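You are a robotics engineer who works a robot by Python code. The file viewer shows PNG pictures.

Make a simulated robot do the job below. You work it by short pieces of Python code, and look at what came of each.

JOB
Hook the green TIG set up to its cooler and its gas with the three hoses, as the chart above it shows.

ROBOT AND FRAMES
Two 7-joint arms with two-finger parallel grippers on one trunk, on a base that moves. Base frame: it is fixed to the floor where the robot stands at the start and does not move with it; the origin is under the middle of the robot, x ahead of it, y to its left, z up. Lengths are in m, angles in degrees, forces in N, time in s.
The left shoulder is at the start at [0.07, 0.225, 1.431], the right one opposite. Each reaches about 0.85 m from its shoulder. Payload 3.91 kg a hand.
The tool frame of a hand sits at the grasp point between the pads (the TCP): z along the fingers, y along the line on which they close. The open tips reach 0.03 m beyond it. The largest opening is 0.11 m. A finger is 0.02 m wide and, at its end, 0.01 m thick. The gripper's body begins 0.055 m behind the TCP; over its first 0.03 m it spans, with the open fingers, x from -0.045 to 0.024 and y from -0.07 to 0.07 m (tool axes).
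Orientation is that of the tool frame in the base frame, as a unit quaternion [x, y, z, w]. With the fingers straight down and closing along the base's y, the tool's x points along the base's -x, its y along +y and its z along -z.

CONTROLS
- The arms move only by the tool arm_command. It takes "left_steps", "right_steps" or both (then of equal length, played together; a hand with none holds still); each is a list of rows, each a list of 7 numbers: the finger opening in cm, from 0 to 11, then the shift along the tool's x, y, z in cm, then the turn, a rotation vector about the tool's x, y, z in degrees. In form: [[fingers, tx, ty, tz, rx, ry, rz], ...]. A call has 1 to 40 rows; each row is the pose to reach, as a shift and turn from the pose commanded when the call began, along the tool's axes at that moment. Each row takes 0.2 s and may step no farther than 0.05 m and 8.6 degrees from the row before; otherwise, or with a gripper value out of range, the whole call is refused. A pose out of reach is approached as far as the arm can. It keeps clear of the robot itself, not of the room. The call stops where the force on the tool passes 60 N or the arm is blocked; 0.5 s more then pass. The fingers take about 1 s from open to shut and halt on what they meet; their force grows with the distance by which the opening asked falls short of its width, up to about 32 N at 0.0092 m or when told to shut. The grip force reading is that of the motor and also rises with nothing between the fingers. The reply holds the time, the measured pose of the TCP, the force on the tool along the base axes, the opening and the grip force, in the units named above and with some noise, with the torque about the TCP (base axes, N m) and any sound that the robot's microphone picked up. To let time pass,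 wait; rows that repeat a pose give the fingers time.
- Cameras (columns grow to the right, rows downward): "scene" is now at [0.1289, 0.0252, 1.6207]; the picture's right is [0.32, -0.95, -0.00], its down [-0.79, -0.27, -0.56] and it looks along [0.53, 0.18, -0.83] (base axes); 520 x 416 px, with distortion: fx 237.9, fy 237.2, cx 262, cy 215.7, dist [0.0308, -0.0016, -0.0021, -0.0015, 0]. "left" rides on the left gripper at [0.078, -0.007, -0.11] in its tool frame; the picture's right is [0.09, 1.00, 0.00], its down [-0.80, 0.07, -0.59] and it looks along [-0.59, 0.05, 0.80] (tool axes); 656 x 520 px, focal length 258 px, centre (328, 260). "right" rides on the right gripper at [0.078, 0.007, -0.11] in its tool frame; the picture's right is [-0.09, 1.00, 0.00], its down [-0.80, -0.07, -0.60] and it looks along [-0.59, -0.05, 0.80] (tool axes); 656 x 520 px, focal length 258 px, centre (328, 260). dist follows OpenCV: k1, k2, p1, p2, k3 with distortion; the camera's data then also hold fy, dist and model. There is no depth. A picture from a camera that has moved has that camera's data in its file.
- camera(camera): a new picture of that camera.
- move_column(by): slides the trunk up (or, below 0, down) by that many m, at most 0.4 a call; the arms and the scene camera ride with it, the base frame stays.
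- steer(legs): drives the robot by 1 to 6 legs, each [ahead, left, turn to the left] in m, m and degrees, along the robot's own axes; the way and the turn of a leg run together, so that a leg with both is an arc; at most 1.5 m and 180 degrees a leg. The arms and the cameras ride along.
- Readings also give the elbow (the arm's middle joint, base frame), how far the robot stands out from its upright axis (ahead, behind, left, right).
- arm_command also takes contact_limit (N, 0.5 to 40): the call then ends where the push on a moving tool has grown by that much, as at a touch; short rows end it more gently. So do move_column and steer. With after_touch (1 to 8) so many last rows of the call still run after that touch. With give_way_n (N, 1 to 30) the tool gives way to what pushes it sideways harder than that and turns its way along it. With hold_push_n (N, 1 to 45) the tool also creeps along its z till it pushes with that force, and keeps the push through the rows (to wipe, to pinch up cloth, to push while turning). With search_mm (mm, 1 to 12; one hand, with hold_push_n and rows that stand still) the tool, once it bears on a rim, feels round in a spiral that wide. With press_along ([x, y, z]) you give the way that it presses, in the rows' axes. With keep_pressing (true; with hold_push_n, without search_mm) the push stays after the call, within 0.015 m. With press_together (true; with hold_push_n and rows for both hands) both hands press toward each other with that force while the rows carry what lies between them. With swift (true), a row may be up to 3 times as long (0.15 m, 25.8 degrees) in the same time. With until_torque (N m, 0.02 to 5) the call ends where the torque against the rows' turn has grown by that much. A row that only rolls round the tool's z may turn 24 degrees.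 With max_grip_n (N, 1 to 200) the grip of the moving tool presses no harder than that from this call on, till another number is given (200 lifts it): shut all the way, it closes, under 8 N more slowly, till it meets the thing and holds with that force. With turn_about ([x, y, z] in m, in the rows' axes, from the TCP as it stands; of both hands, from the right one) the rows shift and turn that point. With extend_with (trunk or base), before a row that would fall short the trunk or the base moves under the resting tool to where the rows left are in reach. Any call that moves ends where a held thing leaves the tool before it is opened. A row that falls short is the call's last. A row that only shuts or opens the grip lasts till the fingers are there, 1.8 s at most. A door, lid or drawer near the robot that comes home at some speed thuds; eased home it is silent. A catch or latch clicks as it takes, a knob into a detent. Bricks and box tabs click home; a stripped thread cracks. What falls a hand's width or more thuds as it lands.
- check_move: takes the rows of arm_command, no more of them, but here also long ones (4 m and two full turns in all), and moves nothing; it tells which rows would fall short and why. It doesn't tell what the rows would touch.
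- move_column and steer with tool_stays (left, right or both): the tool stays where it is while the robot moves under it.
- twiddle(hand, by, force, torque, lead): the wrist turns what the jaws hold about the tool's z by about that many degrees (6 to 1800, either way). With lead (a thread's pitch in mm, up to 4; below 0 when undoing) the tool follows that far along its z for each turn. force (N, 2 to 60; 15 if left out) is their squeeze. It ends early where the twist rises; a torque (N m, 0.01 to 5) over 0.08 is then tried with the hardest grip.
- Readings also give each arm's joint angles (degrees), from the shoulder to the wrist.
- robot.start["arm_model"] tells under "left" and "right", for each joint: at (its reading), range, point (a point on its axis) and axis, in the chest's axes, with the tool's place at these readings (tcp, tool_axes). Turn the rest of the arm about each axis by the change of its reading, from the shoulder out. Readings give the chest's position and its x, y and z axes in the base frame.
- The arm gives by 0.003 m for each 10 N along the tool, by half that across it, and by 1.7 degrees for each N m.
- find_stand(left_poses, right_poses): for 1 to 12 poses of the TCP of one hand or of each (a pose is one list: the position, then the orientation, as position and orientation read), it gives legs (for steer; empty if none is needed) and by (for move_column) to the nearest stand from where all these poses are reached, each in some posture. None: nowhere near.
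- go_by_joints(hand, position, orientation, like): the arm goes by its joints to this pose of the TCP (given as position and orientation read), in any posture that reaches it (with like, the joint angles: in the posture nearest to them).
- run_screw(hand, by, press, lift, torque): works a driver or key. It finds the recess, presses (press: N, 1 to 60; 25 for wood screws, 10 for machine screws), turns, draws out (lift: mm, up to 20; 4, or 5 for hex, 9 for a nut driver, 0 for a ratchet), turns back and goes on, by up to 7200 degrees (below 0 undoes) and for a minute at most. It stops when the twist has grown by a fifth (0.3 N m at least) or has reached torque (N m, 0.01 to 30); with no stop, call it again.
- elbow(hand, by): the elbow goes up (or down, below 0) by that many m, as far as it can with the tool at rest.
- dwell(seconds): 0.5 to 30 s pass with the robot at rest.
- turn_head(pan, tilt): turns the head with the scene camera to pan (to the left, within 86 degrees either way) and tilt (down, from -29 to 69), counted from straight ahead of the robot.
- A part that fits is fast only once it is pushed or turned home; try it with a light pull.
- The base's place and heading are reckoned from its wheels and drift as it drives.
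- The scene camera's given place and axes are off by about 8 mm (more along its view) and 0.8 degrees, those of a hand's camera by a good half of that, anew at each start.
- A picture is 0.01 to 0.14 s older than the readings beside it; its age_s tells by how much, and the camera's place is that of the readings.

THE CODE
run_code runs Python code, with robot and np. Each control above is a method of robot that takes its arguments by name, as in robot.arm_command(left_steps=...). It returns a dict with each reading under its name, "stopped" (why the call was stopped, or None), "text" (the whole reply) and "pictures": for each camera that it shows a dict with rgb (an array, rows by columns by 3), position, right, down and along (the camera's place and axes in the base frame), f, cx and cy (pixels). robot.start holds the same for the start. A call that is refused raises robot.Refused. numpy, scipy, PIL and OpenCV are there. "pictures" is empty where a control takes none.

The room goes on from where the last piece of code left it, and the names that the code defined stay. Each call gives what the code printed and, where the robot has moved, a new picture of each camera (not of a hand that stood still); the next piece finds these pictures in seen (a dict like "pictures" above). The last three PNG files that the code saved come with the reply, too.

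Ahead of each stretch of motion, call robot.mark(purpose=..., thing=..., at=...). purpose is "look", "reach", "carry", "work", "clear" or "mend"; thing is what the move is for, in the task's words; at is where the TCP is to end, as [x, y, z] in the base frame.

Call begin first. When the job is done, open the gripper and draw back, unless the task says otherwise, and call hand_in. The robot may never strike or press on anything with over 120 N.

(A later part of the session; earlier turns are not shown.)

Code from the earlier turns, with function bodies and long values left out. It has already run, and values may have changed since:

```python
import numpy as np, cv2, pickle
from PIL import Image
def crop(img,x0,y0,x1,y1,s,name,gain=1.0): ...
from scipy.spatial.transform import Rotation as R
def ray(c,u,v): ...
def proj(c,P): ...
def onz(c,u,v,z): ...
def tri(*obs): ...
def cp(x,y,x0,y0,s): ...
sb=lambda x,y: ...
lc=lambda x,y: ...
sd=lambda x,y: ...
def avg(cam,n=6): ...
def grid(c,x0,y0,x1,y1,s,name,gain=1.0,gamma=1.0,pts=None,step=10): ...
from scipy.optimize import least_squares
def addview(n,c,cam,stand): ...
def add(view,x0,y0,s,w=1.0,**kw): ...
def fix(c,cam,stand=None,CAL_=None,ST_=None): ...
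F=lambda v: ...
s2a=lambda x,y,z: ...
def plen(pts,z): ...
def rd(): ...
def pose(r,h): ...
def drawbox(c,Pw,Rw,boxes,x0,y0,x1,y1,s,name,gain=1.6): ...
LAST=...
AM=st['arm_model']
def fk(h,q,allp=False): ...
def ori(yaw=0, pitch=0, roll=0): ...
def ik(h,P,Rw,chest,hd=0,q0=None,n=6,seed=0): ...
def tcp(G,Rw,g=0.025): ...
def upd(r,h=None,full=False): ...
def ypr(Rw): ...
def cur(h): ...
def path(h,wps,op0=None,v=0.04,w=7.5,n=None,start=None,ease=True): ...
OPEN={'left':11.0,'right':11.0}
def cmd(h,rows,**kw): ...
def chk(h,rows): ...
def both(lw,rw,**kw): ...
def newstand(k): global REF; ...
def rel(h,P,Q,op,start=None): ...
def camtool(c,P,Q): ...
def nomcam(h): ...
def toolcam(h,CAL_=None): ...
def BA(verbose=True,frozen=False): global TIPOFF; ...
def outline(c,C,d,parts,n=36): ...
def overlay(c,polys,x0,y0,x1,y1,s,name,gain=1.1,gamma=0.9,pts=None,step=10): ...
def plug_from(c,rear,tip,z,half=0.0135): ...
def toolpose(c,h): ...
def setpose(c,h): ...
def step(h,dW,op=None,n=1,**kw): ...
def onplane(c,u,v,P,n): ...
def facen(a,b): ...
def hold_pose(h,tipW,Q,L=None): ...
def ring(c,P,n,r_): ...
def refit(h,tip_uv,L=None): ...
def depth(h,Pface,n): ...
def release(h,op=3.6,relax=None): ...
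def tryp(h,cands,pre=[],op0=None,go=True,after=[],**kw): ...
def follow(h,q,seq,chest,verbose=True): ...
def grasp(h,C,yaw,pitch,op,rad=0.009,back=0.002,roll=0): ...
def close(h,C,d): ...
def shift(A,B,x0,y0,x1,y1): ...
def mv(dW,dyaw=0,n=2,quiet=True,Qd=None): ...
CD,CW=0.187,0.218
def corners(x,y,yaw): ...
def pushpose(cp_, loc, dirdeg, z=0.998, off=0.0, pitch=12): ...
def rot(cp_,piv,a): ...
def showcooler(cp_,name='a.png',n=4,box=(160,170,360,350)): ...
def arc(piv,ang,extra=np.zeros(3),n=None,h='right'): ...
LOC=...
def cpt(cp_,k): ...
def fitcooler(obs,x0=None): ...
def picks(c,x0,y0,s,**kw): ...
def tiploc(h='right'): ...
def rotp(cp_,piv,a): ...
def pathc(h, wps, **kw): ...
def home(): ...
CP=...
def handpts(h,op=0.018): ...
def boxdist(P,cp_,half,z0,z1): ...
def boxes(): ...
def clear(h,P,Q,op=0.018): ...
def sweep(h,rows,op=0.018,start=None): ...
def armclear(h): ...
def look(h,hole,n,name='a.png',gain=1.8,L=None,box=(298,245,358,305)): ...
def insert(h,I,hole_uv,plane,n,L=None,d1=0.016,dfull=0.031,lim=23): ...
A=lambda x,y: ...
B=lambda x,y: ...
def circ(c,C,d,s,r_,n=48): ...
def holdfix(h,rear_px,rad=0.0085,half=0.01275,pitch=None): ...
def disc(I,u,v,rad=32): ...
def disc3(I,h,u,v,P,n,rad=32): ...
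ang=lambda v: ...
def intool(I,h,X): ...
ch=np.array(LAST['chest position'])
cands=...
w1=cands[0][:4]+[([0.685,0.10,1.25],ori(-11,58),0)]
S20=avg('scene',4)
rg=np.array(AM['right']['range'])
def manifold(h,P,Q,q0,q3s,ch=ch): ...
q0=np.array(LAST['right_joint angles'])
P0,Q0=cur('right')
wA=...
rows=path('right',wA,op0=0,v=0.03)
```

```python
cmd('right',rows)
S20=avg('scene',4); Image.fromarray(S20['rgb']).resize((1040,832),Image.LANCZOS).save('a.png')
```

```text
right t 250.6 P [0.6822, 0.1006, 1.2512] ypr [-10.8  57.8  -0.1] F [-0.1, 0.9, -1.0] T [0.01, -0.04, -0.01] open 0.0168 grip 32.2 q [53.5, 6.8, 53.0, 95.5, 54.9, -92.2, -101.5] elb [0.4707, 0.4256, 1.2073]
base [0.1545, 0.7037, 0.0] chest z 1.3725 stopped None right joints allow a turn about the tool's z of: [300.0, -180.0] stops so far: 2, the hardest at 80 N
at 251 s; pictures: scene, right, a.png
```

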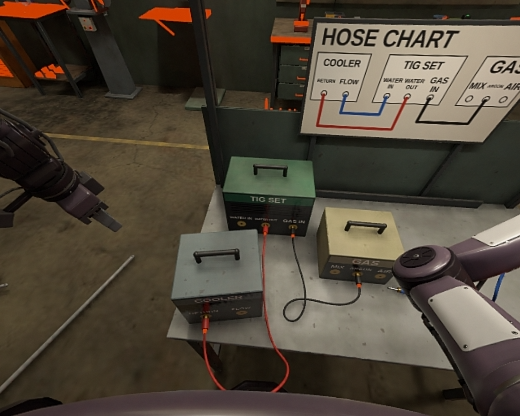

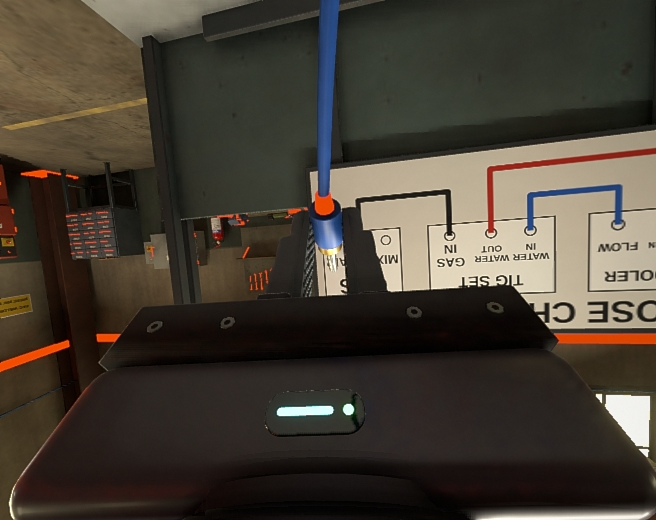

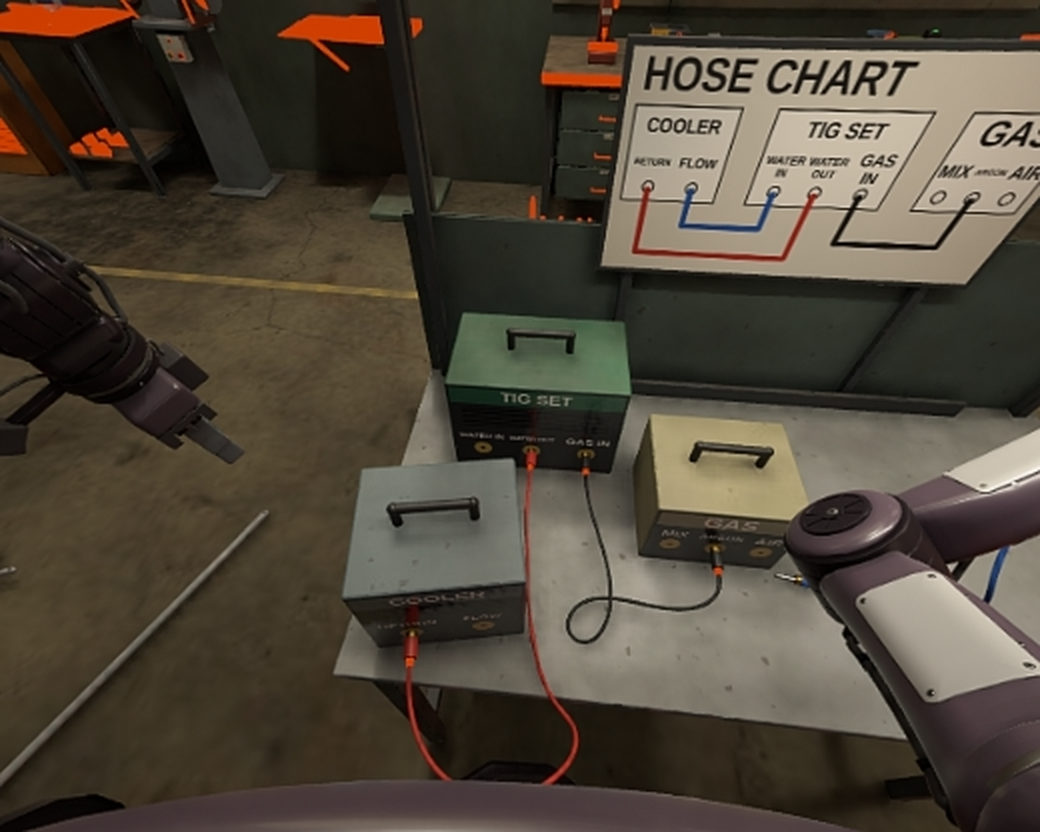

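```python
from scipy.optimize import brentq
LC=np.array([[-CD/2,-CW/2],[-CD/2,CW/2],[CD/2,CW/2],[CD/2,-CW/2]]); Wt=93.; MU=0.7
def loads(Fp,h):
    A=np.c_[np.ones(4),LC].T; b=np.r_[Wt,Fp*h]; N=A.T@np.linalg.solve(A@A.T,b)
    if N.min()<0:
        k=np.argmin(N); idx=[i for i in range(4) if i!=k]; N=np.zeros(4); N[idx]=np.linalg.solve(A[:,idx],b)
    return np.clip(N,0,None)
def react(p,v,om,h):
    vi=v+om*np.c_[-(LC-p)[:,1],(LC-p)[:,0]]; u=vi/np.sqrt((vi**2).sum(1)+0.05**2)[:,None]; Fp=np.zeros(2)
    for _ in range(25):
        N=loads(Fp,h); f=MU*N[:,None]*u; Fp=0.5*Fp+0.5*f.sum(0)
    r_=LC-p; return (r_[:,0]*f[:,1]-r_[:,1]*f[:,0]).sum(),Fp,N
def twist(p,dirdeg,h):
    v=np.array([np.cos(np.radians(dirdeg)),np.sin(np.radians(dirdeg))]); p=np.array(p)
    om=brentq(lambda o:react(p,v,o,h)[0],-30,30); _,Fp,N=react(p,v,om,h); cor=p+np.array([-v[1],v[0]])/om
    return om,cor,Fp,N
print('earlier push (right face, front end):',twist([-CD/2+.025,-CW/2],50,0.178))
for h_ in (0.178,0.12,0.08):
  for x_ in (0.07,0.05):
    for d_ in (-120,-100,-90,-70,-50):
        om,cor,Fp,N=twist([x_,CW/2],d_,h_); print(h_,x_,d_,'om %.1f'%om,'cor',cor.round(3),'F %.0f at %.0f'%(np.linalg.norm(Fp),ang(Fp)),N.round())
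```

```text
earlier push (right face, front end): (0.5126269291374828, array([-1.5629,  1.1449]), array([34.9902, 54.7799]), array([ 0.    , 13.1939, 78.0347,  1.7715]))
0.178 0.07 -120 om -0.2 cor [-4.837  2.942] F 65 at -123 [78.  2.  0. 13.]
0.178 0.07 -100 om -1.4 cor [-0.614  0.23 ] F 65 at -122 [77.  1.  0. 14.]
0.178 0.07 -90 om -2.0 cor [-0.427  0.109] F 65 at -121 [77.  1.  0. 15.]
0.178 0.07 -70 om -3.0 cor [-0.248 -0.007] F 64 at -120 [76.  1.  0. 16.]
0.178 0.07 -50 om -3.5 cor [-0.147 -0.073] F 61 at -117 [71.  2.  0. 20.]
0.178 0.05 -120 om 0.3 cor [ 3.28  -1.756] F 67 at -116 [77.  0.  0. 18.]
0.178 0.05 -100 om -1.1 cor [-0.834  0.265] F 67 at -116 [77.  0.  0. 19.]
0.178 0.05 -90 om -1.8 cor [-0.519  0.109] F 67 at -116 [77.  0.  0. 19.]
0.178 0.05 -70 om -2.9 cor [-0.28  -0.011] F 66 at -115 [76.  0.  0. 20.]
0.178 0.05 -50 om -3.6 cor [-0.164 -0.071] F 65 at -114 [74.  0.  0. 21.]
0.12 0.07 -120 om -0.2 cor [-4.583  2.796] F 65 at -122 [53. 16.  0. 24.]
0.12 0.07 -100 om -1.5 cor [-0.592  0.226] F 64 at -118 [51. 15.  0. 27.]
0.12 0.07 -90 om -2.0 cor [-0.418  0.109] F 64 at -115 [49. 15.  0. 29.]
0.12 0.07 -70 om -2.9 cor [-0.256 -0.01 ] F 60 at -106 [45. 13.  2. 34.]
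0.12 0.07 -50 om -3.5 cor [-0.151 -0.077] F 55 at -98 [41. 11.  6. 36.]
0.12 0.05 -120 om 0.4 cor [ 2.304 -1.193] F 65 at -116 [50. 14.  0. 29.]
0.12 0.05 -100 om -1.0 cor [-0.921  0.28 ] F 65 at -112 [49. 13.  0. 31.]
0.12 0.05 -90 om -1.6 cor [-0.558  0.109] F 64 at -109 [47. 13.  0. 33.]
0.12 0.05 -70 om -2.7 cor [-0.302 -0.019] F 62 at -102 [44. 11.  2. 36.]
0.12 0.05 -50 om -3.4 cor [-0.173 -0.078] F 58 at -95 [41.  9.  6. 38.]
0.08 0.07 -120 om -0.2 cor [-4.453  2.72 ] F 65 at -122 [41. 21.  6. 26.]
0.08 0.07 -100 om -1.5 cor [-0.578  0.223] F 64 at -116 [40. 19.  7. 28.]
0.08 0.07 -90 om -2.1 cor [-0.411  0.109] F 63 at -112 [39. 18.  7. 29.]
0.08 0.07 -70 om -2.9 cor [-0.255 -0.009] F 59 at -101 [36. 15. 10. 32.]
0.08 0.07 -50 om -3.4 cor [-0.152 -0.077] F 53 at -89 [33. 13. 14. 33.]
0.08 0.05 -120 om 0.4 cor [ 2.302 -1.191] F 65 at -116 [40. 19.  6. 28.]
0.08 0.05 -100 om -1.0 cor [-0.924  0.281] F 65 at -110 [39. 17.  7. 30.]
0.08 0.05 -90 om -1.6 cor [-0.561  0.109] F 64 at -106 [38. 16.  8. 31.]
0.08 0.05 -70 om -2.7 cor [-0.305 -0.02 ] F 61 at -97 [36. 14. 11. 33.]
0.08 0.05 -50 om -3.4 cor [-0.176 -0.08 ] F 57 at -87 [33. 12. 14. 34.]
at 251 s; pictures: none, as the robot has not moved
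```

```python
def wrench(cor,sg,h):
    vi=sg*np.c_[-(LC-cor)[:,1],(LC-cor)[:,0]]; u=vi/np.sqrt((vi**2).sum(1)+0.006**2)[:,None]; Fp=np.zeros(2)
    for _ in range(40):
        N=loads(Fp,h); f=MU*N[:,None]*u; Fp=0.5*Fp+0.5*f.sum(0)
    M=(LC[:,0]*f[:,1]-LC[:,1]*f[:,0]).sum(); x=(M+CW/2*Fp[0])/Fp[1]
    return Fp,x,N
Fp,x,N=wrench(np.array([CD/2+.03,CW/2-.03]),-1,0.178); print('check',Fp,N)
for h_ in (0.178,0.13,0.08):
    print('h',h_)
    for cy in (-0.16,-0.13,-0.109,-0.09,-0.06,-0.03,0):
        s=''
        for cx in (-0.07,-0.0935,-0.11,-0.13,-0.16,-0.2):
            Fp,x,N=wrench(np.array([cx,cy]),-1,h_); s+='| F%3.0f a%4.0f x%6.3f '%(np.linalg.norm(Fp),ang(Fp)+90,x)
        print(cy,s)
```

```text
check [27.4335 46.4677] [ 0.     20.3868 64.0547  8.5585]
h 0.178
-0.16 | F 53 a  36 x-0.009 | F 57 a  31 x-0.021 | F 59 a  27 x-0.027 | F 62 a  23 x-0.030 | F 68 a  18 x-0.020 | F 72 a  14 x-0.013 
-0.13 | F 42 a  39 x 0.060 | F 53 a  28 x-0.001 | F 61 a  19 x-0.019 | F 70 a  13 x-0.009 | F 74 a   9 x-0.002 | F 75 a   7 x 0.002 
-0.109 | F 27 a  39 x 0.240 | F 37 a  15 x 0.094 | F 71 a   0 x 0.013 | F 75 a   0 x 0.013 | F 76 a   0 x 0.013 | F 76 a   0 x 0.013 
-0.09 | F 17 a  21 x 0.471 | F 26 a -23 x 0.342 | F 49 a -28 x 0.137 | F 66 a -22 x 0.044 | F 73 a -12 x 0.013 | F 75 a  -8 x 0.002 
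-0.06 | F 15 a -15 x 0.610 | F 25 a -31 x 0.406 | F 36 a -32 x 0.267 | F 49 a -34 x 0.165 | F 62 a -30 x 0.080 | F 69 a -21 x 0.037 
-0.03 | F 16 a -32 x 0.684 | F 25 a -36 x 0.456 | F 32 a -36 x 0.335 | F 42 a -36 x 0.236 | F 54 a -36 x 0.145 | F 63 a -31 x 0.081 
0 | F 17 a -41 x 0.772 | F 25 a -41 x 0.501 | F 31 a -40 x 0.379 | F 39 a -39 x 0.278 | F 50 a -40 x 0.192 | F 59 a -37 x 0.120 
h 0.13
-0.16 | F 52 a  47 x-0.016 | F 56 a  40 x-0.030 | F 59 a  35 x-0.035 | F 61 a  30 x-0.035 | F 63 a  24 x-0.032 | F 64 a  19 x-0.026 
-0.13 | F 42 a  47 x 0.063 | F 53 a  37 x-0.010 | F 60 a  26 x-0.024 | F 63 a  19 x-0.021 | F 64 a  14 x-0.015 | F 64 a  10 x-0.010 
-0.109 | F 29 a  46 x 0.240 | F 38 a  23 x 0.094 | F 60 a   6 x 0.013 | F 62 a   5 x 0.009 | F 63 a   4 x 0.008 | F 63 a   4 x 0.007 
-0.09 | F 19 a  28 x 0.436 | F 27 a -11 x 0.290 | F 46 a -13 x 0.126 | F 56 a  -8 x 0.064 | F 60 a  -4 x 0.037 | F 62 a  -2 x 0.025 
-0.06 | F 17 a  -6 x 0.520 | F 27 a -20 x 0.341 | F 36 a -22 x 0.232 | F 46 a -19 x 0.149 | F 55 a -14 x 0.089 | F 60 a -11 x 0.056 
-0.03 | F 18 a -22 x 0.567 | F 26 a -27 x 0.381 | F 33 a -27 x 0.287 | F 41 a -25 x 0.206 | F 50 a -22 x 0.134 | F 57 a -18 x 0.087 
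0 | F 18 a -33 x 0.629 | F 26 a -32 x 0.418 | F 32 a -31 x 0.323 | F 39 a -30 x 0.243 | F 48 a -28 x 0.168 | F 55 a -24 x 0.113 
h 0.08
-0.16 | F 51 a  56 x-0.019 | F 55 a  49 x-0.037 | F 58 a  43 x-0.041 | F 60 a  38 x-0.039 | F 61 a  31 x-0.031 | F 62 a  25 x-0.022 
-0.13 | F 43 a  56 x 0.068 | F 52 a  45 x-0.012 | F 58 a  34 x-0.023 | F 60 a  27 x-0.015 | F 61 a  21 x-0.007 | F 61 a  18 x-0.002 
-0.109 | F 30 a  55 x 0.261 | F 39 a  31 x 0.093 | F 56 a  16 x 0.023 | F 58 a  15 x 0.019 | F 59 a  13 x 0.017 | F 60 a  12 x 0.015 
-0.09 | F 20 a  37 x 0.426 | F 29 a   2 x 0.253 | F 44 a  -0 x 0.120 | F 52 a   4 x 0.068 | F 57 a   6 x 0.044 | F 59 a   6 x 0.031 
-0.06 | F 18 a   6 x 0.455 | F 28 a  -8 x 0.291 | F 36 a  -9 x 0.204 | F 45 a  -7 x 0.138 | F 52 a  -4 x 0.088 | F 57 a  -2 x 0.059 
-0.03 | F 19 a -10 x 0.478 | F 28 a -15 x 0.322 | F 34 a -15 x 0.247 | F 41 a -14 x 0.183 | F 49 a -12 x 0.125 | F 55 a  -9 x 0.085 
0 | F 19 a -21 x 0.519 | F 27 a -21 x 0.350 | F 33 a -21 x 0.275 | F 40 a -20 x 0.212 | F 47 a -18 x 0.152 | F 54 a -15 x 0.107
at 251 s; pictures: none, as the robot has not moved
```

```python
print(CD,CW,CP,home(),LOC)
c=fix(S20,'scene'); cs_=corners(*CP); print(cs_)
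```

```text
0.187 0.218 (np.float64(0.5954985283403161), np.float64(0.8261602109708637), np.float64(7.828291174945555)) (np.float64(0.6572636302115142), np.float64(0.6595715033785079), np.float64(-5.5235702448522375)) {'TFL': (-0.0935, 0.109, 1.019), 'TFR': (-0.0935, -0.109, 1.019), 'TBL': (0.0935, 0.109, 1.019), 'TBR': (0.0935, -0.109, 1.019), 'BFL': (-0.0935, 0.109, 0.822), 'BFR': (-0.0935, -0.109, 0.822), 'BBL': (0.0935, 0.109, 0.822), 'BBR': (0.0935, -0.109, 0.822), 'flow': (-0.094, -0.0505, 0.88), 'ret': (-0.094, 0.0495, 0.88), 'hL': (0, 0.05, 1.0563), 'hR': (0, -0.05, 1.0563)}
{'FR': array([0.5177, 0.7054, 0.    ]), 'FL': array([0.488 , 0.9214, 0.    ]), 'BL': array([0.6733, 0.9469, 0.    ]), 'BR': array([0.703 , 0.7309, 0.    ])}
at 251 s; pictures: none, as the robot has not moved
```

```python
S=showcooler(CP,box=(150,210,310,350))
CT=(0.635,0.665,-6.0)
def plan3(cp0,ct=CT):
    F0=corners(*cp0)['FR']; Ft=corners(*ct)['FR']; m=(F0+Ft)/2; d=Ft-F0; n_=np.array([-d[1],d[0],0])/np.linalg.norm(d); B=m+n_*np.sqrt(CD**2-(d@d)/4)
    return ang(B-F0)-cp0[2],ang(B-Ft)-ang(B-F0),ct[2]-ang(B-Ft)
a1,a2,a3=plan3(CP); c1=rot(CP,'FR',a1); c2=rot(c1,'BR',a2); c3=rot(c2,'FR',a3); print(a1,a2,a3,np.round([c1,c2,c3],3))
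qL=np.array(LAST['left_joint angles'])
seq=[pushpose(CP,(0.07,CW/2),-90,off=-0.02,pitch=14),pushpose(c1,(0.07,CW/2),-90,pitch=14),pushpose(c1,(-0.07,CW/2),-90,off=-0.02,pitch=14),pushpose(rot(c1,'BR',22),(-0.07,CW/2),-90,pitch=14),pushpose(c2,(-0.07,CW/2),-90,pitch=14),pushpose(c2,(0.07,CW/2),-90,pitch=14),pushpose(c3,(0.07,CW/2),-90,pitch=14)]
for P_,Q_ in seq: print(P_.round(3),np.round(ypr(Q_)))
qs=follow('left',qL,seq,ch)
for k in range(len(seq)):
    chk('left',path('left',[(seq[0][0]+[0,0.02,0.06],seq[0][1],0)]+[(P_,Q_,0) for P_,Q_ in seq[:k+1]],op0=0,v=0.049,w=8.3,ease=False)[:40])
```

```text
-24.455883692818084 43.85619256585859 -33.22860004798606 [[  0.638   0.783 -16.628]
 [  0.564   0.706  27.229]
 [  0.635   0.665  -6.   ]]
[0.645 0.98  1.024] [-82.  14.   0.]
[0.742 0.884 1.024] [-107.   14.    0.]
[0.613 0.943 1.024] [-107.   14.    0.]
[0.512 0.87  1.024] [-85.  14.  -0.]
[0.444 0.786 1.024] [-63.  14.   0.]
[0.569 0.85  1.024] [-63.  14.   0.]
[0.718 0.783 1.024] [-96.  14.   0.]
0.0 [  91.   59. -109.   94.  -62.    9.   44.] elbow [0.4  1.18 1.37]
0.0 [  92.   27. -116.   62.  -63.   26.   23.] elbow [0.5  1.05 1.38]
0.0 [  93.   55. -111.   99.  -65.   11.   27.] elbow [0.41 1.16 1.38]
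0.0 [  83.   61. -103.  125.  -63.   -8.   65.] elbow [0.38 1.18 1.35]
0.0 [  83.   44. -108.  136.  -64.  -25.  113.] elbow [0.45 1.12 1.34]
0.0 [  85.   53. -103.  117.  -62.  -10.   88.] elbow [0.42 1.16 1.35]
0.0 [  91.   21. -111.   71.  -61.   17.   47.] elbow [0.51 1.02 1.37]
8 rows: every row is in reach
14 rows: every row is in reach
23 rows: every row is in reach
20 rows: every row is in reach
24 rows: every row is in reach
37 rows: every row is in reach
33 rows: every row is in reach
at 254 s; pictures: scene, a.png
```

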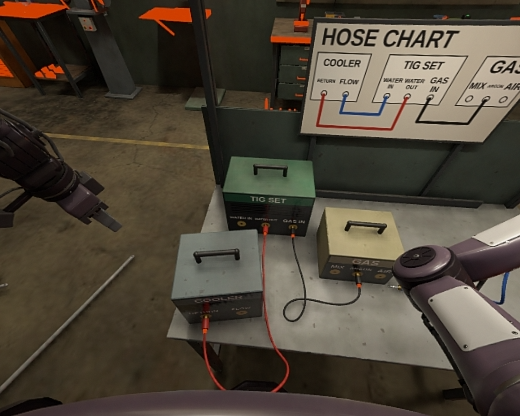

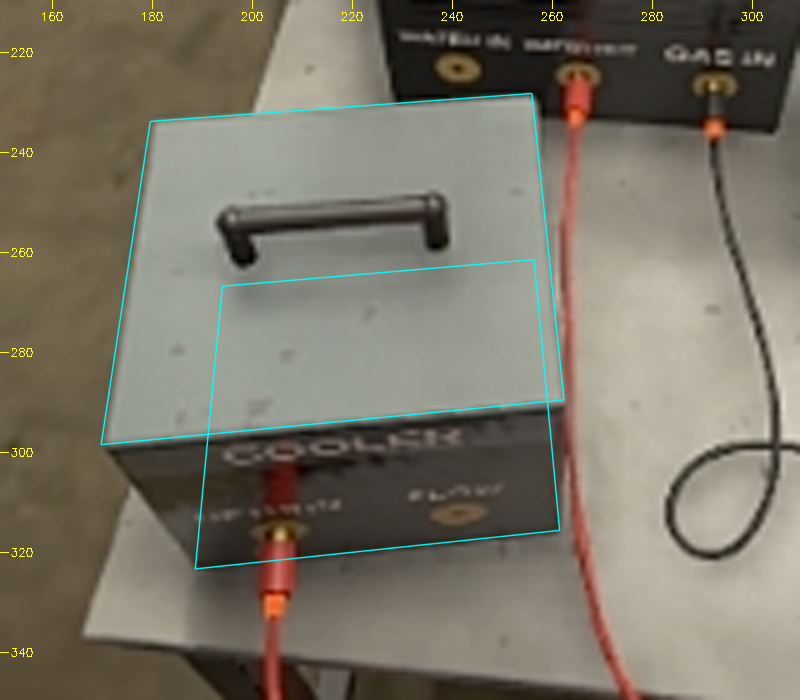

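```python
Pp,Qp=pushpose(CP,(0.07,CW/2),-90,off=-0.012,pitch=14)
wr_=[([0.72,0.09,1.38],ori(-14,76),0),([0.75,0.11,1.57],ori(-15,96),0),([0.76,0.19,1.672],ori(-15,102),0),([0.76,0.47,1.675],ori(-12,102),0)]
rr=path('right',wr_,op0=0,v=0.028)
rl=path('left',[(Pp+[0,0.03,0.06],Qp,0),(Pp,Qp,0)],op0=3.1,n=12); rl=[[3.1,0,0,0,0,0,0]]*(len(rr)-len(rl))+rl
t=robot.check_move(left_steps=rl,right_steps=rr)['text']; print(len(rr),t,sweep('left',rl,0.0))
if 'every' in t:
    robot.mark(purpose='reach',thing='cooler (blue hose held clear)',at=[float(x) for x in Pp])
    r=robot.arm_command(left_steps=rl,right_steps=rr); OPEN['left']=0; upd(r)
S21=avg('scene',1); Image.fromarray(S21['rgb']).resize((1040,832),Image.LANCZOS).save('a.png')
```

```text
28 every row is in reach {'cooler': 12, 'chandle': 55, 'tig': 164, 'gas': 434, 'ghandle': 490, 'table': 172}
left t 261.6 P [0.6487, 0.9701, 1.0239] ypr [-82.1  14.1   0.1] F [0.0, -0.4, -1.2] T [-0.03, 0.0, -0.01] open 0.0 grip 23.9 q [100.9, 56.2, -122.4, 96.9, -55.4, 12.3, 49.1] elb [0.4062, 1.1656, 1.3943]
right t 261.6 P [0.761, 0.4686, 1.6744] ypr [-12.2 102.2   0.2] F [-0.1, 0.9, -1.7] T [-0.02, 0.0, 0.01] open 0.0167 grip 32.5 q [73.1, -4.8, -11.1, 100.7, 54.5, -63.3, -46.0] elb [0.5128, 0.505, 1.3046]
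base [0.1545, 0.7037, 0.0] chest z 1.3741 stopped None left joints allow a turn about the tool's z of: [230.0, -130.0] right joints allow a turn about the tool's z of: [40.0, -320.0] stops so far: 2, the hardest at 80 N
at 262 s; pictures: scene, right, left, a.png
```

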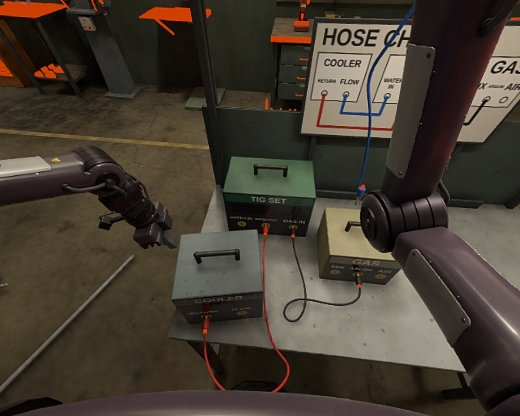

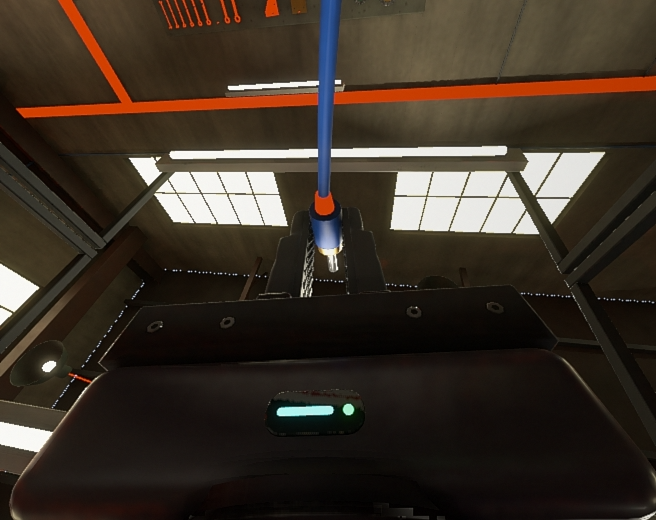

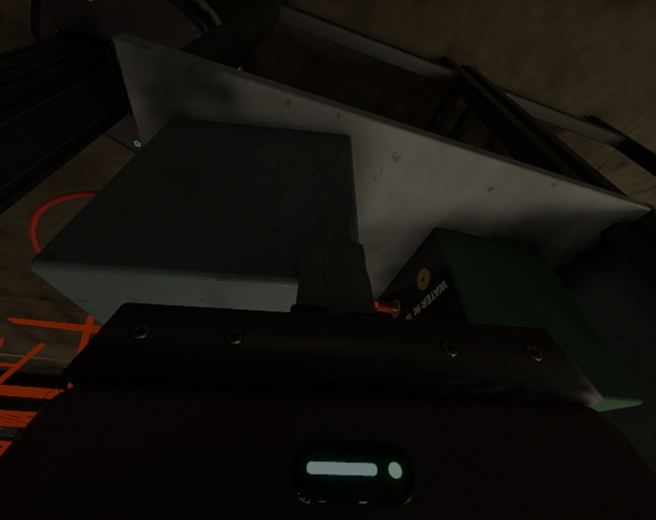

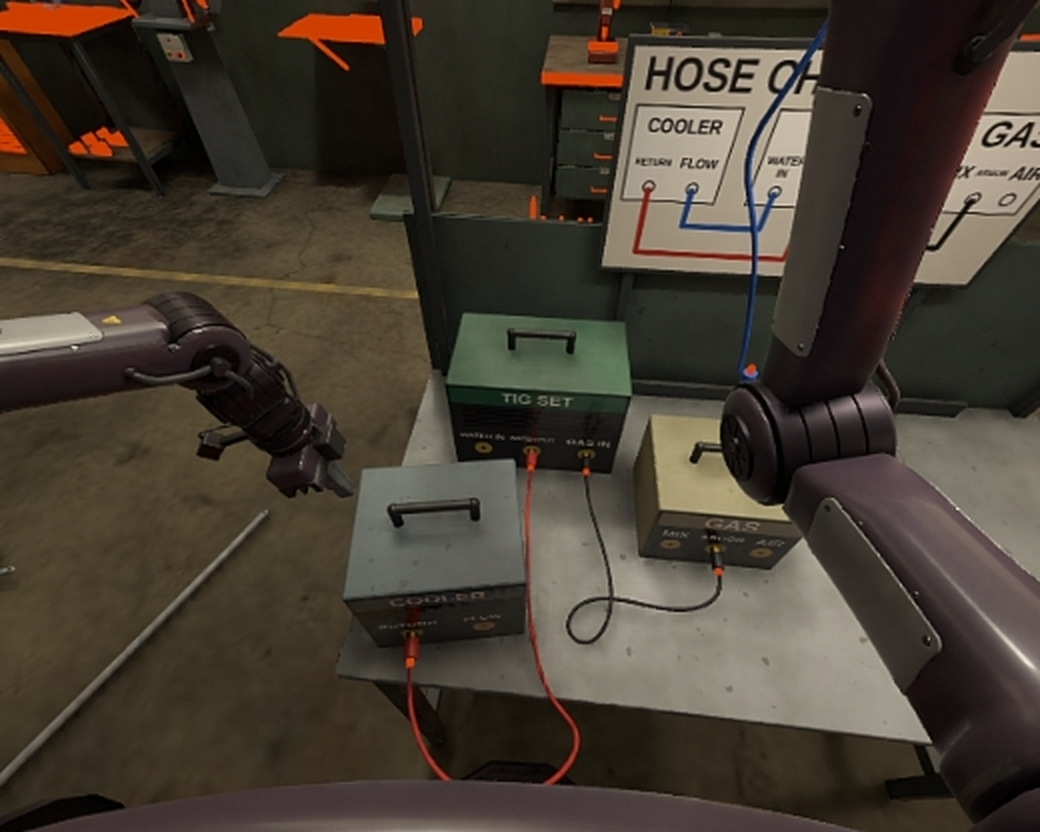

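```python
def touchface(dist=0.02):
    n_=R.from_euler('z',CP[2]-90,degrees=True).apply([1,0,0]); r=step('left',n_*dist,op=0,n=int(dist/0.004),contact_limit=5); print('tip local',tiploc('left')); return r
def swivel_poses(pv,angle,Ft=35,Fr=19,stepm=0.012,Kc=1500.,yawfollow=1.0):
    P0,Q0=cur('left'); T0=P0+Q0.apply([-0.01,0,0.0293]); pv=np.r_[pv[:2],T0[2]]; rad=np.linalg.norm(T0-pv); rh=(pv-T0)/rad; th=np.sign(angle)*np.cross([0,0,1],-rh)
    lead=(Ft*th+Fr*rh)/Kc; n=int(np.ceil(abs(np.radians(angle))*rad/stepm)); out=[]
    def pose_(a_,f,back=0):
        Z=R.from_euler('z',a_,degrees=True); Q=R.from_euler('z',a_*yawfollow,degrees=True)*Q0
        nrm=R.from_euler('z',CP[2]+a_+90,degrees=True).apply([1,0,0])
        return (pv+Z.apply(T0-pv+lead*f)+nrm*back-Q.apply([-0.01,0,0.0293]),Q)
    up=[pose_(0,f) for f in (0.3,0.65,1)]; mid=[pose_(angle*k/n,1) for k in range(1,n+1)]; dn=[pose_(angle,0.6),pose_(angle,0.2),pose_(angle,0,0.008),pose_(angle,0,0.02)]
    return up,mid,dn,(P0,Q0),(th,rh)
def play(h,poses,cmdpose,op=0): 
    r=cmd(h,[rel(h,P_,Q_,op,start=cmdpose) for P_,Q_ in poses]); return r
robot.mark(purpose='work',thing='cooler back to its place',at=[float(x) for x in pushpose(c1,(0.07,CW/2),-90,pitch=14)[0]])
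r=touchface(0.02)
if r['stopped']:
    up,mid,dn_,st0,(th,rh)=swivel_poses(corners(*CP)['FR'],a1)
    r=play('left',up+mid[:4],st0); Fa=-np.array(r['left_wrist_force']); print('Ft %.0f Fr %.0f'%(Fa@th,Fa@rh),'lag',mid[3][0]-r['left_position'])
    if not r['stopped'] and np.linalg.norm(Fa)<52:
        r=play('left',mid[4:]+dn_,mid[3])
    else:
        print('unload'); step('left',-Fa/1500*[1,1,0],op=0,n=2)
S=showcooler(c1,box=(160,200,320,350))
```

```text
left t 263.5 P [0.6484, 0.9602, 1.0234] ypr [-82.   13.8  -0.1] F [-0.5, 1.6, 0.3] T [0.07, 0.0, 0.0] open 0.0 grip 24.0 q [100.3, 54.8, -121.4, 97.2, -55.8, 11.6, 50.9] elb [0.4122, 1.1643, 1.3981]
base [0.1545, 0.7037, -0.1] chest z 1.3741 stopped stopped in row 5 (left hand): the force on the tool changed by as much as was asked; the commanded pose now lies on the row's line, as far along as the tool got left joints allow a turn about the tool's z of: [230.0, -130.0] stops so far: 2, the hardest at 80 N stopped in row 5 (left hand): the force on the tool changed by as much as was asked; the commanded pose now lies on the row's line, as far along as the tool got
tip local [0.0707 0.1089 0.9973]
left t 265.5 P [0.6997, 0.9288, 1.0216] ypr [-90.8  11.3  -0.2] F [1.6, 37.1, -0.7] T [1.02, -0.04, -0.02] open 0.0 grip 23.4 q [98.5, 40.1, -120.6, 83.5, -57.9, 17.0, 44.7] elb [0.464, 1.1104, 1.4009]
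base [0.1546, 0.7037, 0.0] chest z 1.3734 stopped None left joints allow a turn about the tool's z of: [230.0, -140.0] stops so far: 2, the hardest at 80 N
Ft 17 Fr 33 lag [ 0.0003 -0.019   0.0018]
left t 268.7 P [0.7459, 0.9015, 1.0272] ypr [-106.6   14.3    0.1] F [0.1, -1.0, -0.1] T [0.05, -0.02, 0.0] open 0.0 grip 23.8 q [97.2, 27.9, -124.8, 65.7, -56.2, 30.9, 26.7] elb [0.498, 1.0552, 1.3972]
base [0.1545, 0.7037, 0.0] chest z 1.3771 stopped None left joints allow a turn about the tool's z of: [210.0, -160.0] stops so far: 2, the hardest at 80 N
at 269 s; pictures: scene, left, a.png
```

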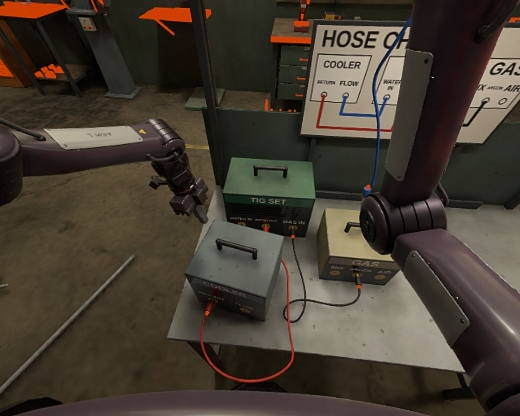

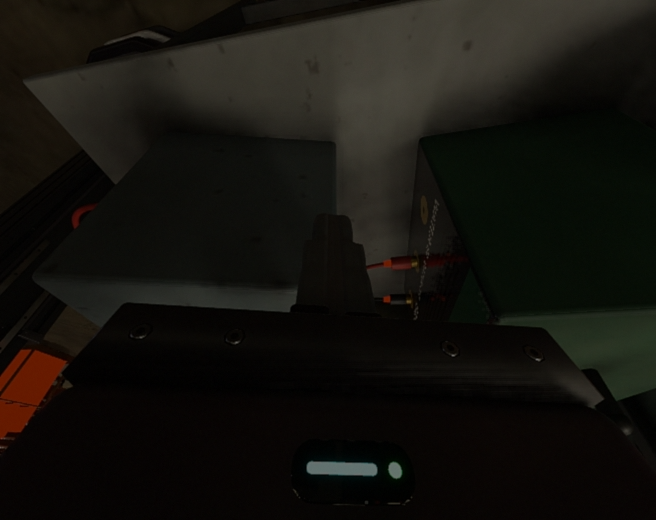

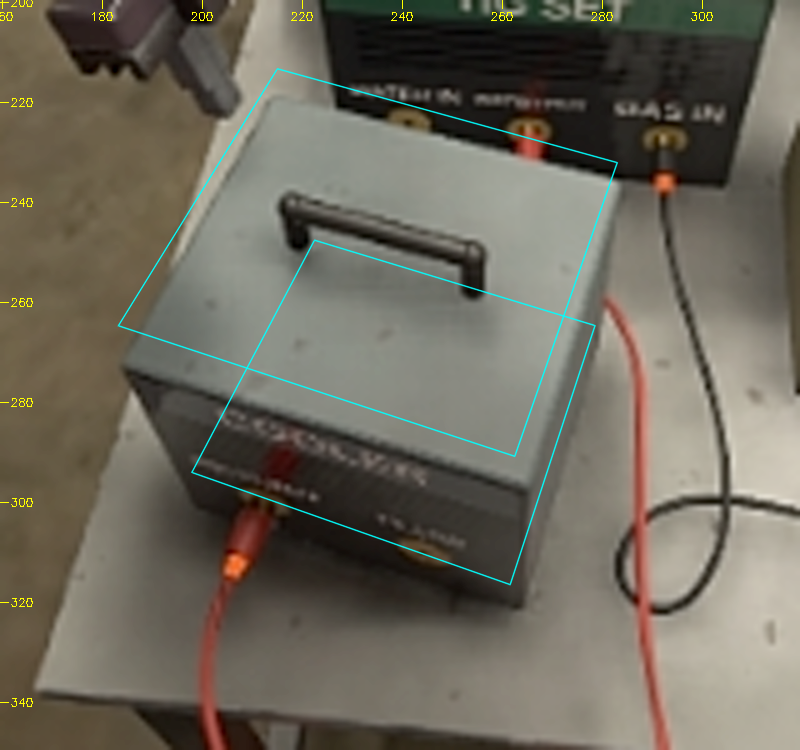

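```python
c=fix(S,'scene')
CP=fitcooler(picks(c,160,200,5,TFL=(122,366),TFR=(528,490),TBL=(268,97),TBR=(620,183),BFR=(521,607),flow=(425,551)),c1)
print(tiploc('left'))
for a2 in (36,40,44,48):
    c2=rot(CP,'BR',a2); a3=-6-c2[2]; c3=rot(c2,'FR',a3); print(a2,np.round(c2,3),corners(*c2)['FL'].round(3),np.round(c3,3))
```

```text
cooler [  0.6198   0.7793 -14.571 ] res [-0.9  0.1  0.3 -0.4  0.4 -0.4 -0.1 -0.3  0.1  0.8  0.2 -0. ] {'FR': [0.502, 0.697], 'FL': [0.557, 0.908], 'BL': [0.738, 0.861], 'BR': [0.683, 0.65]}
[0.0907 0.1331 1.0013]
36 [ 0.556  0.718 21.429] [0.429 0.785 0.   ] [ 0.613  0.681 -6.   ]
40 [ 0.552  0.709 25.429] [0.42  0.767 0.   ] [ 0.618  0.669 -6.   ]
44 [ 0.548  0.699 29.429] [0.413 0.748 0.   ] [ 0.624  0.657 -6.   ]
48 [ 0.545  0.69  33.429] [0.407 0.729 0.   ] [ 0.631  0.646 -6.   ]
at 269 s; pictures: none, as the robot has not moved
```

```python
def locw(cp_,loc): return np.array([cp_[0],cp_[1],0])+R.from_euler('z',cp_[2],degrees=True).apply([loc[0],loc[1],0])
cp0=(0.5955,0.8262,7.83)
so=least_squares(lambda x:np.array(rotp(cp0,locw(cp0,x),CP[2]-cp0[2])[:2])-CP[:2],[-.1,-.1]); print('COR local',so.x); CORL=so.x
for a2 in (28,32,36,40,44):
    c2=rotp(CP,locw(CP,[-CORL[0],CORL[1]]),a2)
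    for yf in (-2,-6,-10):
        c3=rotp(c2,locw(c2,CORL),yf-c2[2]); print(a2,np.round(c2,3),corners(*c2)['FL'].round(3)[:2],np.round(c3,3),{k:v.round(3)[:2].tolist() for k,v in corners(*c3).items() if k[0]=='B'})
```

```text
COR local [-0.1169 -0.0695]
28 [ 0.586  0.723 13.429] [0.469 0.807] [ 0.607  0.694 -2.   ] {'BL': [0.705, 0.799], 'BR': [0.697, 0.581]}
28 [ 0.586  0.723 13.429] [0.469 0.807] [ 0.612  0.685 -6.   ] {'BL': [0.716, 0.784], 'BR': [0.693, 0.567]}
28 [ 0.586  0.723 13.429] [0.469 0.807] [  0.615   0.676 -10.   ] {'BL': [0.726, 0.767], 'BR': [0.688, 0.553]}
32 [ 0.583  0.714 17.429] [0.461 0.79 ] [ 0.612  0.678 -2.   ] {'BL': [0.709, 0.784], 'BR': [0.701, 0.566]}
32 [ 0.583  0.714 17.429] [0.461 0.79 ] [ 0.616  0.669 -6.   ] {'BL': [0.72, 0.768], 'BR': [0.697, 0.551]}
32 [ 0.583  0.714 17.429] [0.461 0.79 ] [  0.62    0.661 -10.   ] {'BL': [0.731, 0.752], 'BR': [0.693, 0.537]}
36 [ 0.581  0.705 21.429] [0.454 0.772] [ 0.617  0.662 -2.   ] {'BL': [0.714, 0.768], 'BR': [0.707, 0.55]}
36 [ 0.581  0.705 21.429] [0.454 0.772] [ 0.621  0.654 -6.   ] {'BL': [0.726, 0.753], 'BR': [0.703, 0.536]}
36 [ 0.581  0.705 21.429] [0.454 0.772] [  0.625   0.645 -10.   ] {'BL': [0.736, 0.736], 'BR': [0.698, 0.522]}
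40 [ 0.58   0.695 25.429] [0.449 0.753] [ 0.624  0.648 -2.   ] {'BL': [0.721, 0.753], 'BR': [0.713, 0.535]}
40 [ 0.58   0.695 25.429] [0.449 0.753] [ 0.628  0.639 -6.   ] {'BL': [0.732, 0.738], 'BR': [0.709, 0.521]}
40 [ 0.58   0.695 25.429] [0.449 0.753] [  0.631   0.63  -10.   ] {'BL': [0.743, 0.721], 'BR': [0.705, 0.507]}
44 [ 0.579  0.686 29.429] [0.444 0.735] [ 0.631  0.633 -2.   ] {'BL': [0.728, 0.739], 'BR': [0.721, 0.521]}
44 [ 0.579  0.686 29.429] [0.444 0.735] [ 0.635  0.625 -6.   ] {'BL': [0.74, 0.723], 'BR': [0.717, 0.506]}
44 [ 0.579  0.686 29.429] [0.444 0.735] [  0.639   0.616 -10.   ] {'BL': [0.75, 0.707], 'BR': [0.712, 0.492]}
at 269 s; pictures: none, as the robot has not moved
```

```python
def swing(corl,angle,loc0,loc1,dirdeg=-90,lead=0.020,via=[],hy=0,stepm=0.012,go=True,end=0.02):
    pv=locw(CP,corl); rad=np.linalg.norm(np.array(loc0)-corl); n=int(np.ceil(abs(np.radians(angle))*rad/stepm))
    def pp(u,off):
        cp_=rotp(CP,pv,angle*u); P_,Q_=pushpose(cp_,np.array(loc0)*(1-u)+np.array(loc1)*u,dirdeg,off=off,pitch=14)
        if hy:
            T=P_+Q_.apply([-0.01,0,0.0293]); Q_=R.from_euler('z',hy,degrees=True)*Q_; P_=T-Q_.apply([-0.01,0,0.0293])-R.from_euler('z',cp_[2]+dirdeg,degrees=True).apply([0.0105*abs(np.sin(np.radians(hy))),0,0])
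        return P_,Q_
    rows=path('left',list(via)+[(*pp(0,-0.012),0)],op0=0,v=0.035)
    ps=[pp(0,o) for o in (-0.006,-0.001,0.005,0.012,lead)]+[pp(k/n,lead) for k in range(1,n+1)]+[pp(1,o) for o in (lead*0.55,0.002,-0.008,-end)]
    rows+=[rel('left',P_,Q_,0) for P_,Q_ in ps]; t=robot.check_move(left_steps=rows)['text']; ce=rotp(CP,pv,angle); print(len(rows),t,np.round(ce,3))
    if go and 'every' in t:
        robot.mark(purpose='work',thing='cooler back to its place',at=[float(x) for x in pp(1,0)[0]]); cmd('left',rows)
    return ce
c2=swing(np.array([0.117,-0.069]),38,(-0.068,CW/2),(-0.078,CW/2),via=[(*pushpose(CP,(0.0,CW/2),-90,off=-0.026,pitch=14),0)])
S=showcooler(c2,box=(170,220,340,380))
```

```text
30 every row is in reach [ 0.581  0.7   23.429]
left t 278.7 P [0.4513, 0.8012, 1.0194] ypr [-66.7  14.1   0.2] F [0.4, -0.4, -0.2] T [0.05, 0.0, 0.0] open 0.0 grip 24.4 q [92.2, 45.6, -118.1, 136.5, -55.9, -22.4, 105.8] elb [0.4524, 1.1314, 1.3734]
base [0.1545, 0.7037, 0.0] chest z 1.3763 stopped None left joints allow a turn about the tool's z of: [280.0, -70.0] stops so far: 2, the hardest at 80 N
at 279 s; pictures: scene, left, a.png
```

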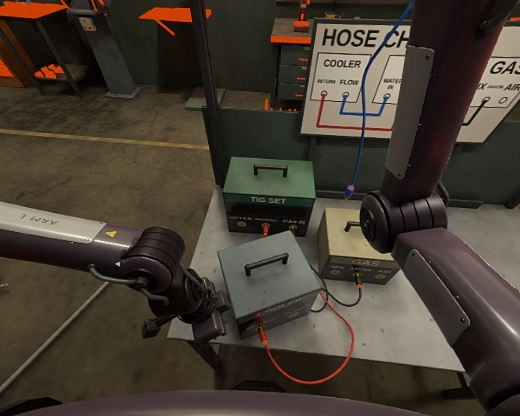

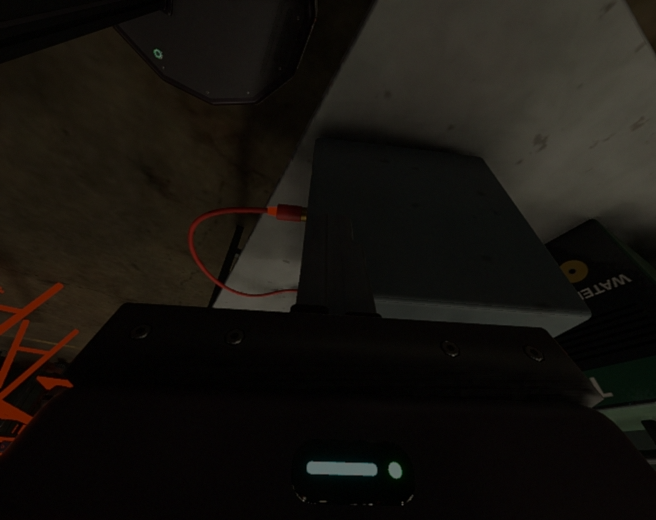

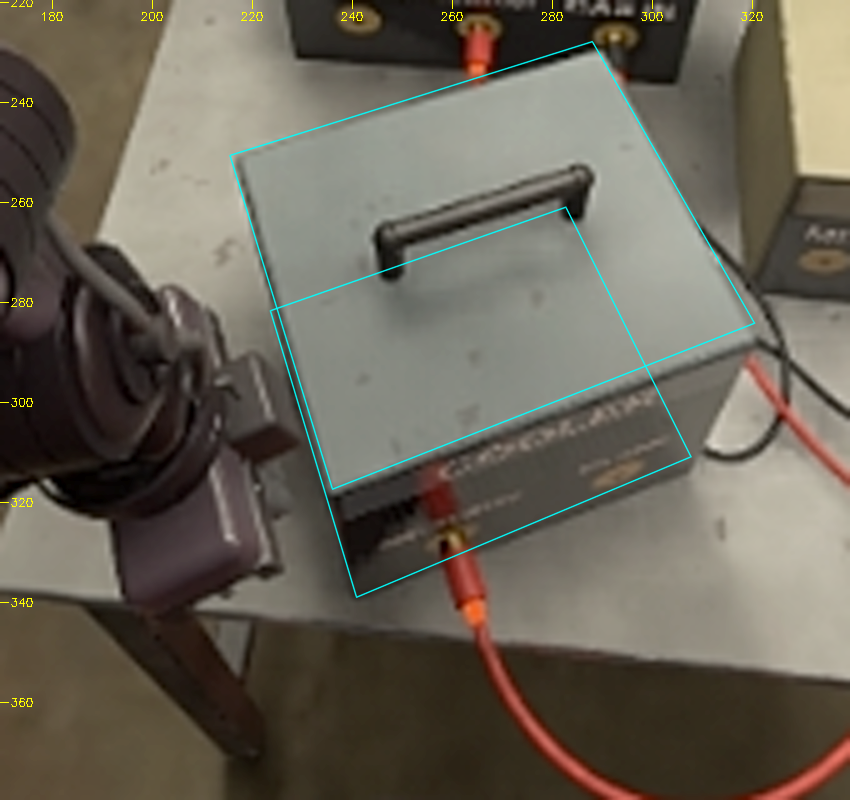

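```python
c=fix(S,'scene')
CP=fitcooler(picks(c,170,220,5,TFL=(331,492),TFR=(759,340),TBL=(235,158),TBR=(597,52),BFR=(690,471),flow=(619,475),ret=(451,541)),c2)
for y3 in (6,3,0,-3):
    c3=rotp(CP,locw(CP,CORL),y3-CP[2])
    for y4 in (-5,-7):
        c4=rotp(c3,locw(c3,[0.055,-0.132]),y4-y3); print(np.round(c3,3),np.round(c4,3),{k:v.round(3)[:2].tolist() for k,v in corners(*c4).items()})
```

```text
cooler [ 0.5754  0.6978 22.0163] res [-0.6  1.1 -0.2 -0.1 -0.2  0.   0.8 -0.3  0.6 -0.2 -0.3 -0.3  0.1 -0.7] {'FR': [0.53, 0.562], 'FL': [0.448, 0.764], 'BL': [0.621, 0.834], 'BR': [0.703, 0.632]}
[0.602 0.671 6.   ] [ 0.627  0.682 -5.   ] {'FR': [0.525, 0.581], 'FL': [0.544, 0.798], 'BL': [0.73, 0.782], 'BR': [0.711, 0.565]}
[0.602 0.671 6.   ] [ 0.632  0.683 -7.   ] {'FR': [0.526, 0.586], 'FL': [0.553, 0.803], 'BL': [0.738, 0.78], 'BR': [0.712, 0.563]}
[0.606 0.665 3.   ] [ 0.625  0.672 -5.   ] {'FR': [0.522, 0.572], 'FL': [0.541, 0.789], 'BL': [0.727, 0.773], 'BR': [0.708, 0.556]}
[0.606 0.665 3.   ] [ 0.629  0.674 -7.   ] {'FR': [0.523, 0.577], 'FL': [0.55, 0.793], 'BL': [0.736, 0.771], 'BR': [0.709, 0.554]}
[0.61  0.659 0.   ] [ 0.622  0.663 -5.   ] {'FR': [0.519, 0.563], 'FL': [0.538, 0.78], 'BL': [0.724, 0.764], 'BR': [0.705, 0.547]}
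[0.61  0.659 0.   ] [ 0.626  0.665 -7.   ] {'FR': [0.52, 0.568], 'FL': [0.547, 0.784], 'BL': [0.733, 0.762], 'BR': [0.706, 0.545]}
[ 0.613  0.653 -3.   ] [ 0.618  0.654 -5.   ] {'FR': [0.516, 0.554], 'FL': [0.535, 0.771], 'BL': [0.721, 0.755], 'BR': [0.702, 0.538]}
[ 0.613  0.653 -3.   ] [ 0.623  0.656 -7.   ] {'FR': [0.517, 0.559], 'FL': [0.543, 0.775], 'BL': [0.729, 0.753], 'BR': [0.702, 0.536]}
at 279 s; pictures: none, as the robot has not moved
```

```python
c3=swing(CORL,-21.5,(0.068,CW/2),(0.078,CW/2),via=[(*pushpose(CP,(0.0,CW/2),-90,off=-0.024,pitch=14),0)],lead=0.021)
S=showcooler(c3,box=(190,210,360,370))
```

```text
24 every row is in reach [0.609 0.66  0.516]
left t 286.5 P [0.6877, 0.8064, 1.0242] ypr [-89.5  13.8  -0.2] F [0.1, 0.7, 0.1] T [0.02, -0.02, 0.0] open 0.0 grip 24.2 q [96.1, 29.5, -117.6, 86.1, -53.7, 14.1, 59.7] elb [0.494, 1.0591, 1.395]
base [0.1545, 0.7036, -0.1] chest z 1.3781 stopped None left joints allow a turn about the tool's z of: [250.0, -120.0] stops so far: 2, the hardest at 80 N
at 287 s; pictures: scene, left, a.png
```

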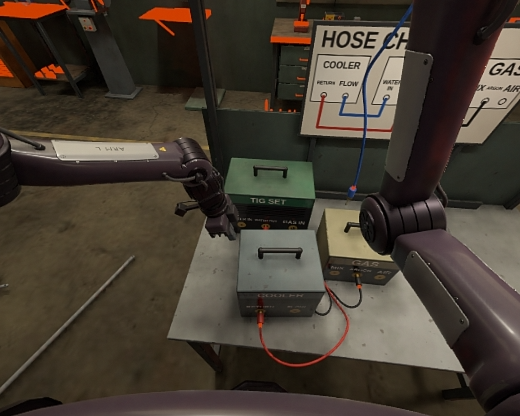

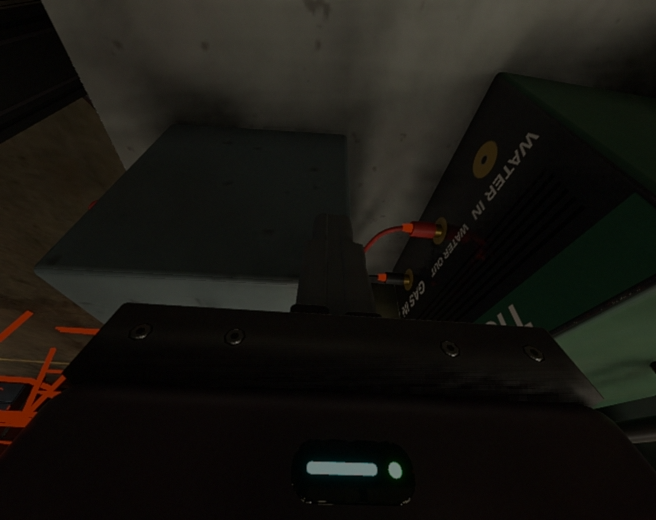

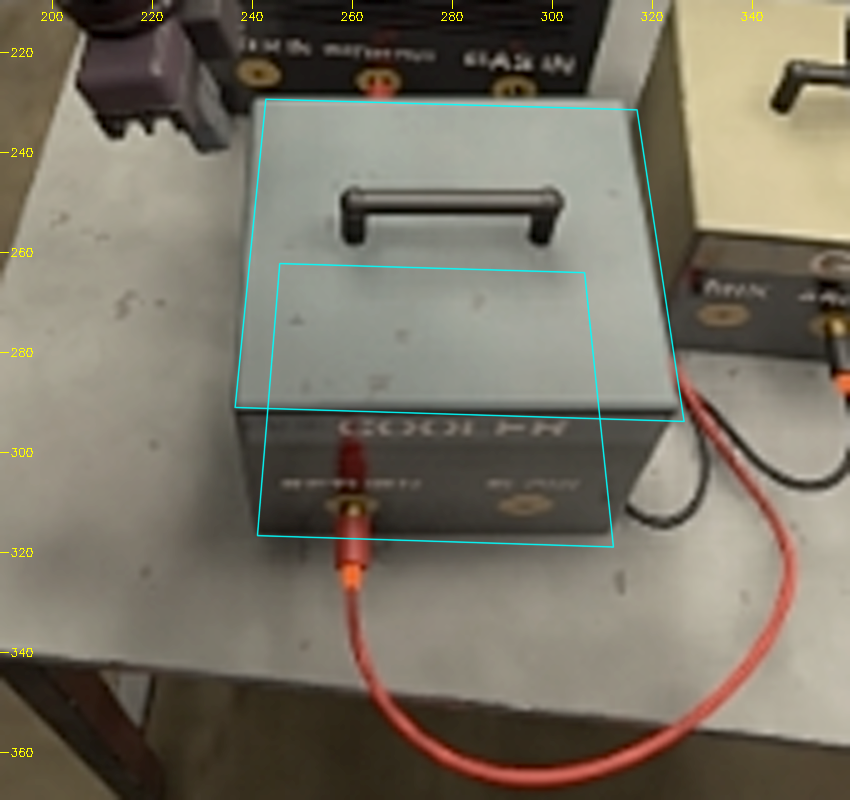

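```python
c=fix(S,'scene')
CP=fitcooler(picks(c,190,210,5,TFL=(234,407),TFR=(680,411),TBL=(254,99),TBR=(624,101),BFR=(612,535),BFL=(255,531),flow=(525,504),ret=(353,505)),c3)
P0,Q0=cur('left'); a4=-10-CP[2]
def tipw(loc,z=0.998): return locw(CP,loc)+[0,0,z]
def tp(T,Q): return (T-Q.apply([-0.01,0,0.0293]),Q,0)
via=[tp(tipw((-0.05,CW/2+0.032)),ori(-68,14)),tp(tipw((-CD/2-0.022,CW/2+0.02)),ori(-42,14))]
c4=swing(np.array([0.055,-0.132]),a4,(-CD/2,0.08),(-CD/2,0.087),dirdeg=0,via=via,hy=-28,lead=0.02,go=False)
print({k:v.round(3)[:2].tolist() for k,v in corners(*c4).items()})
rows=path('left',via+[tp(tipw((-CD/2-0.017,0.08)),ori(CP[2]-28,14))],op0=0,v=0.035); print(sweep('left',rows,0.0))
follow('left',np.array(LAST['left_joint angles']),[v[:2] for v in via]+[tp(tipw((-CD/2-0.017,0.08)),ori(CP[2]-28,14))[:2]],ch);
```

```text
cooler [0.612  0.6633 2.0593] res [-0.3 -0.  -0.1 -0.4  0.2 -0.1  0.2 -0.  -0.3  0.2  0.   0.7  0.3  0.1
 -0.  -0.3] {'FR': [0.522, 0.551], 'FL': [0.515, 0.769], 'BL': [0.702, 0.776], 'BR': [0.709, 0.558]}
25 every row is in reach [  0.64    0.673 -10.   ]
{'FR': [0.529, 0.582], 'FL': [0.567, 0.797], 'BL': [0.751, 0.764], 'BR': [0.714, 0.549]}
{'cooler': 12, 'chandle': 59, 'tig': 108, 'gas': 256, 'ghandle': 327, 'table': 172}
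0.0 [  87.   48. -106.  119.  -61.  -11.   89.] elbow [0.44 1.14 1.36]
0.0 [  86.   43. -108.  133.  -65.  -26.  132.] elbow [0.45 1.12 1.35]
0.0 [  88.   25. -109.  127.  -70.  -26.  162.] elbow [0.5  1.04 1.36]
at 288 s; pictures: scene
```

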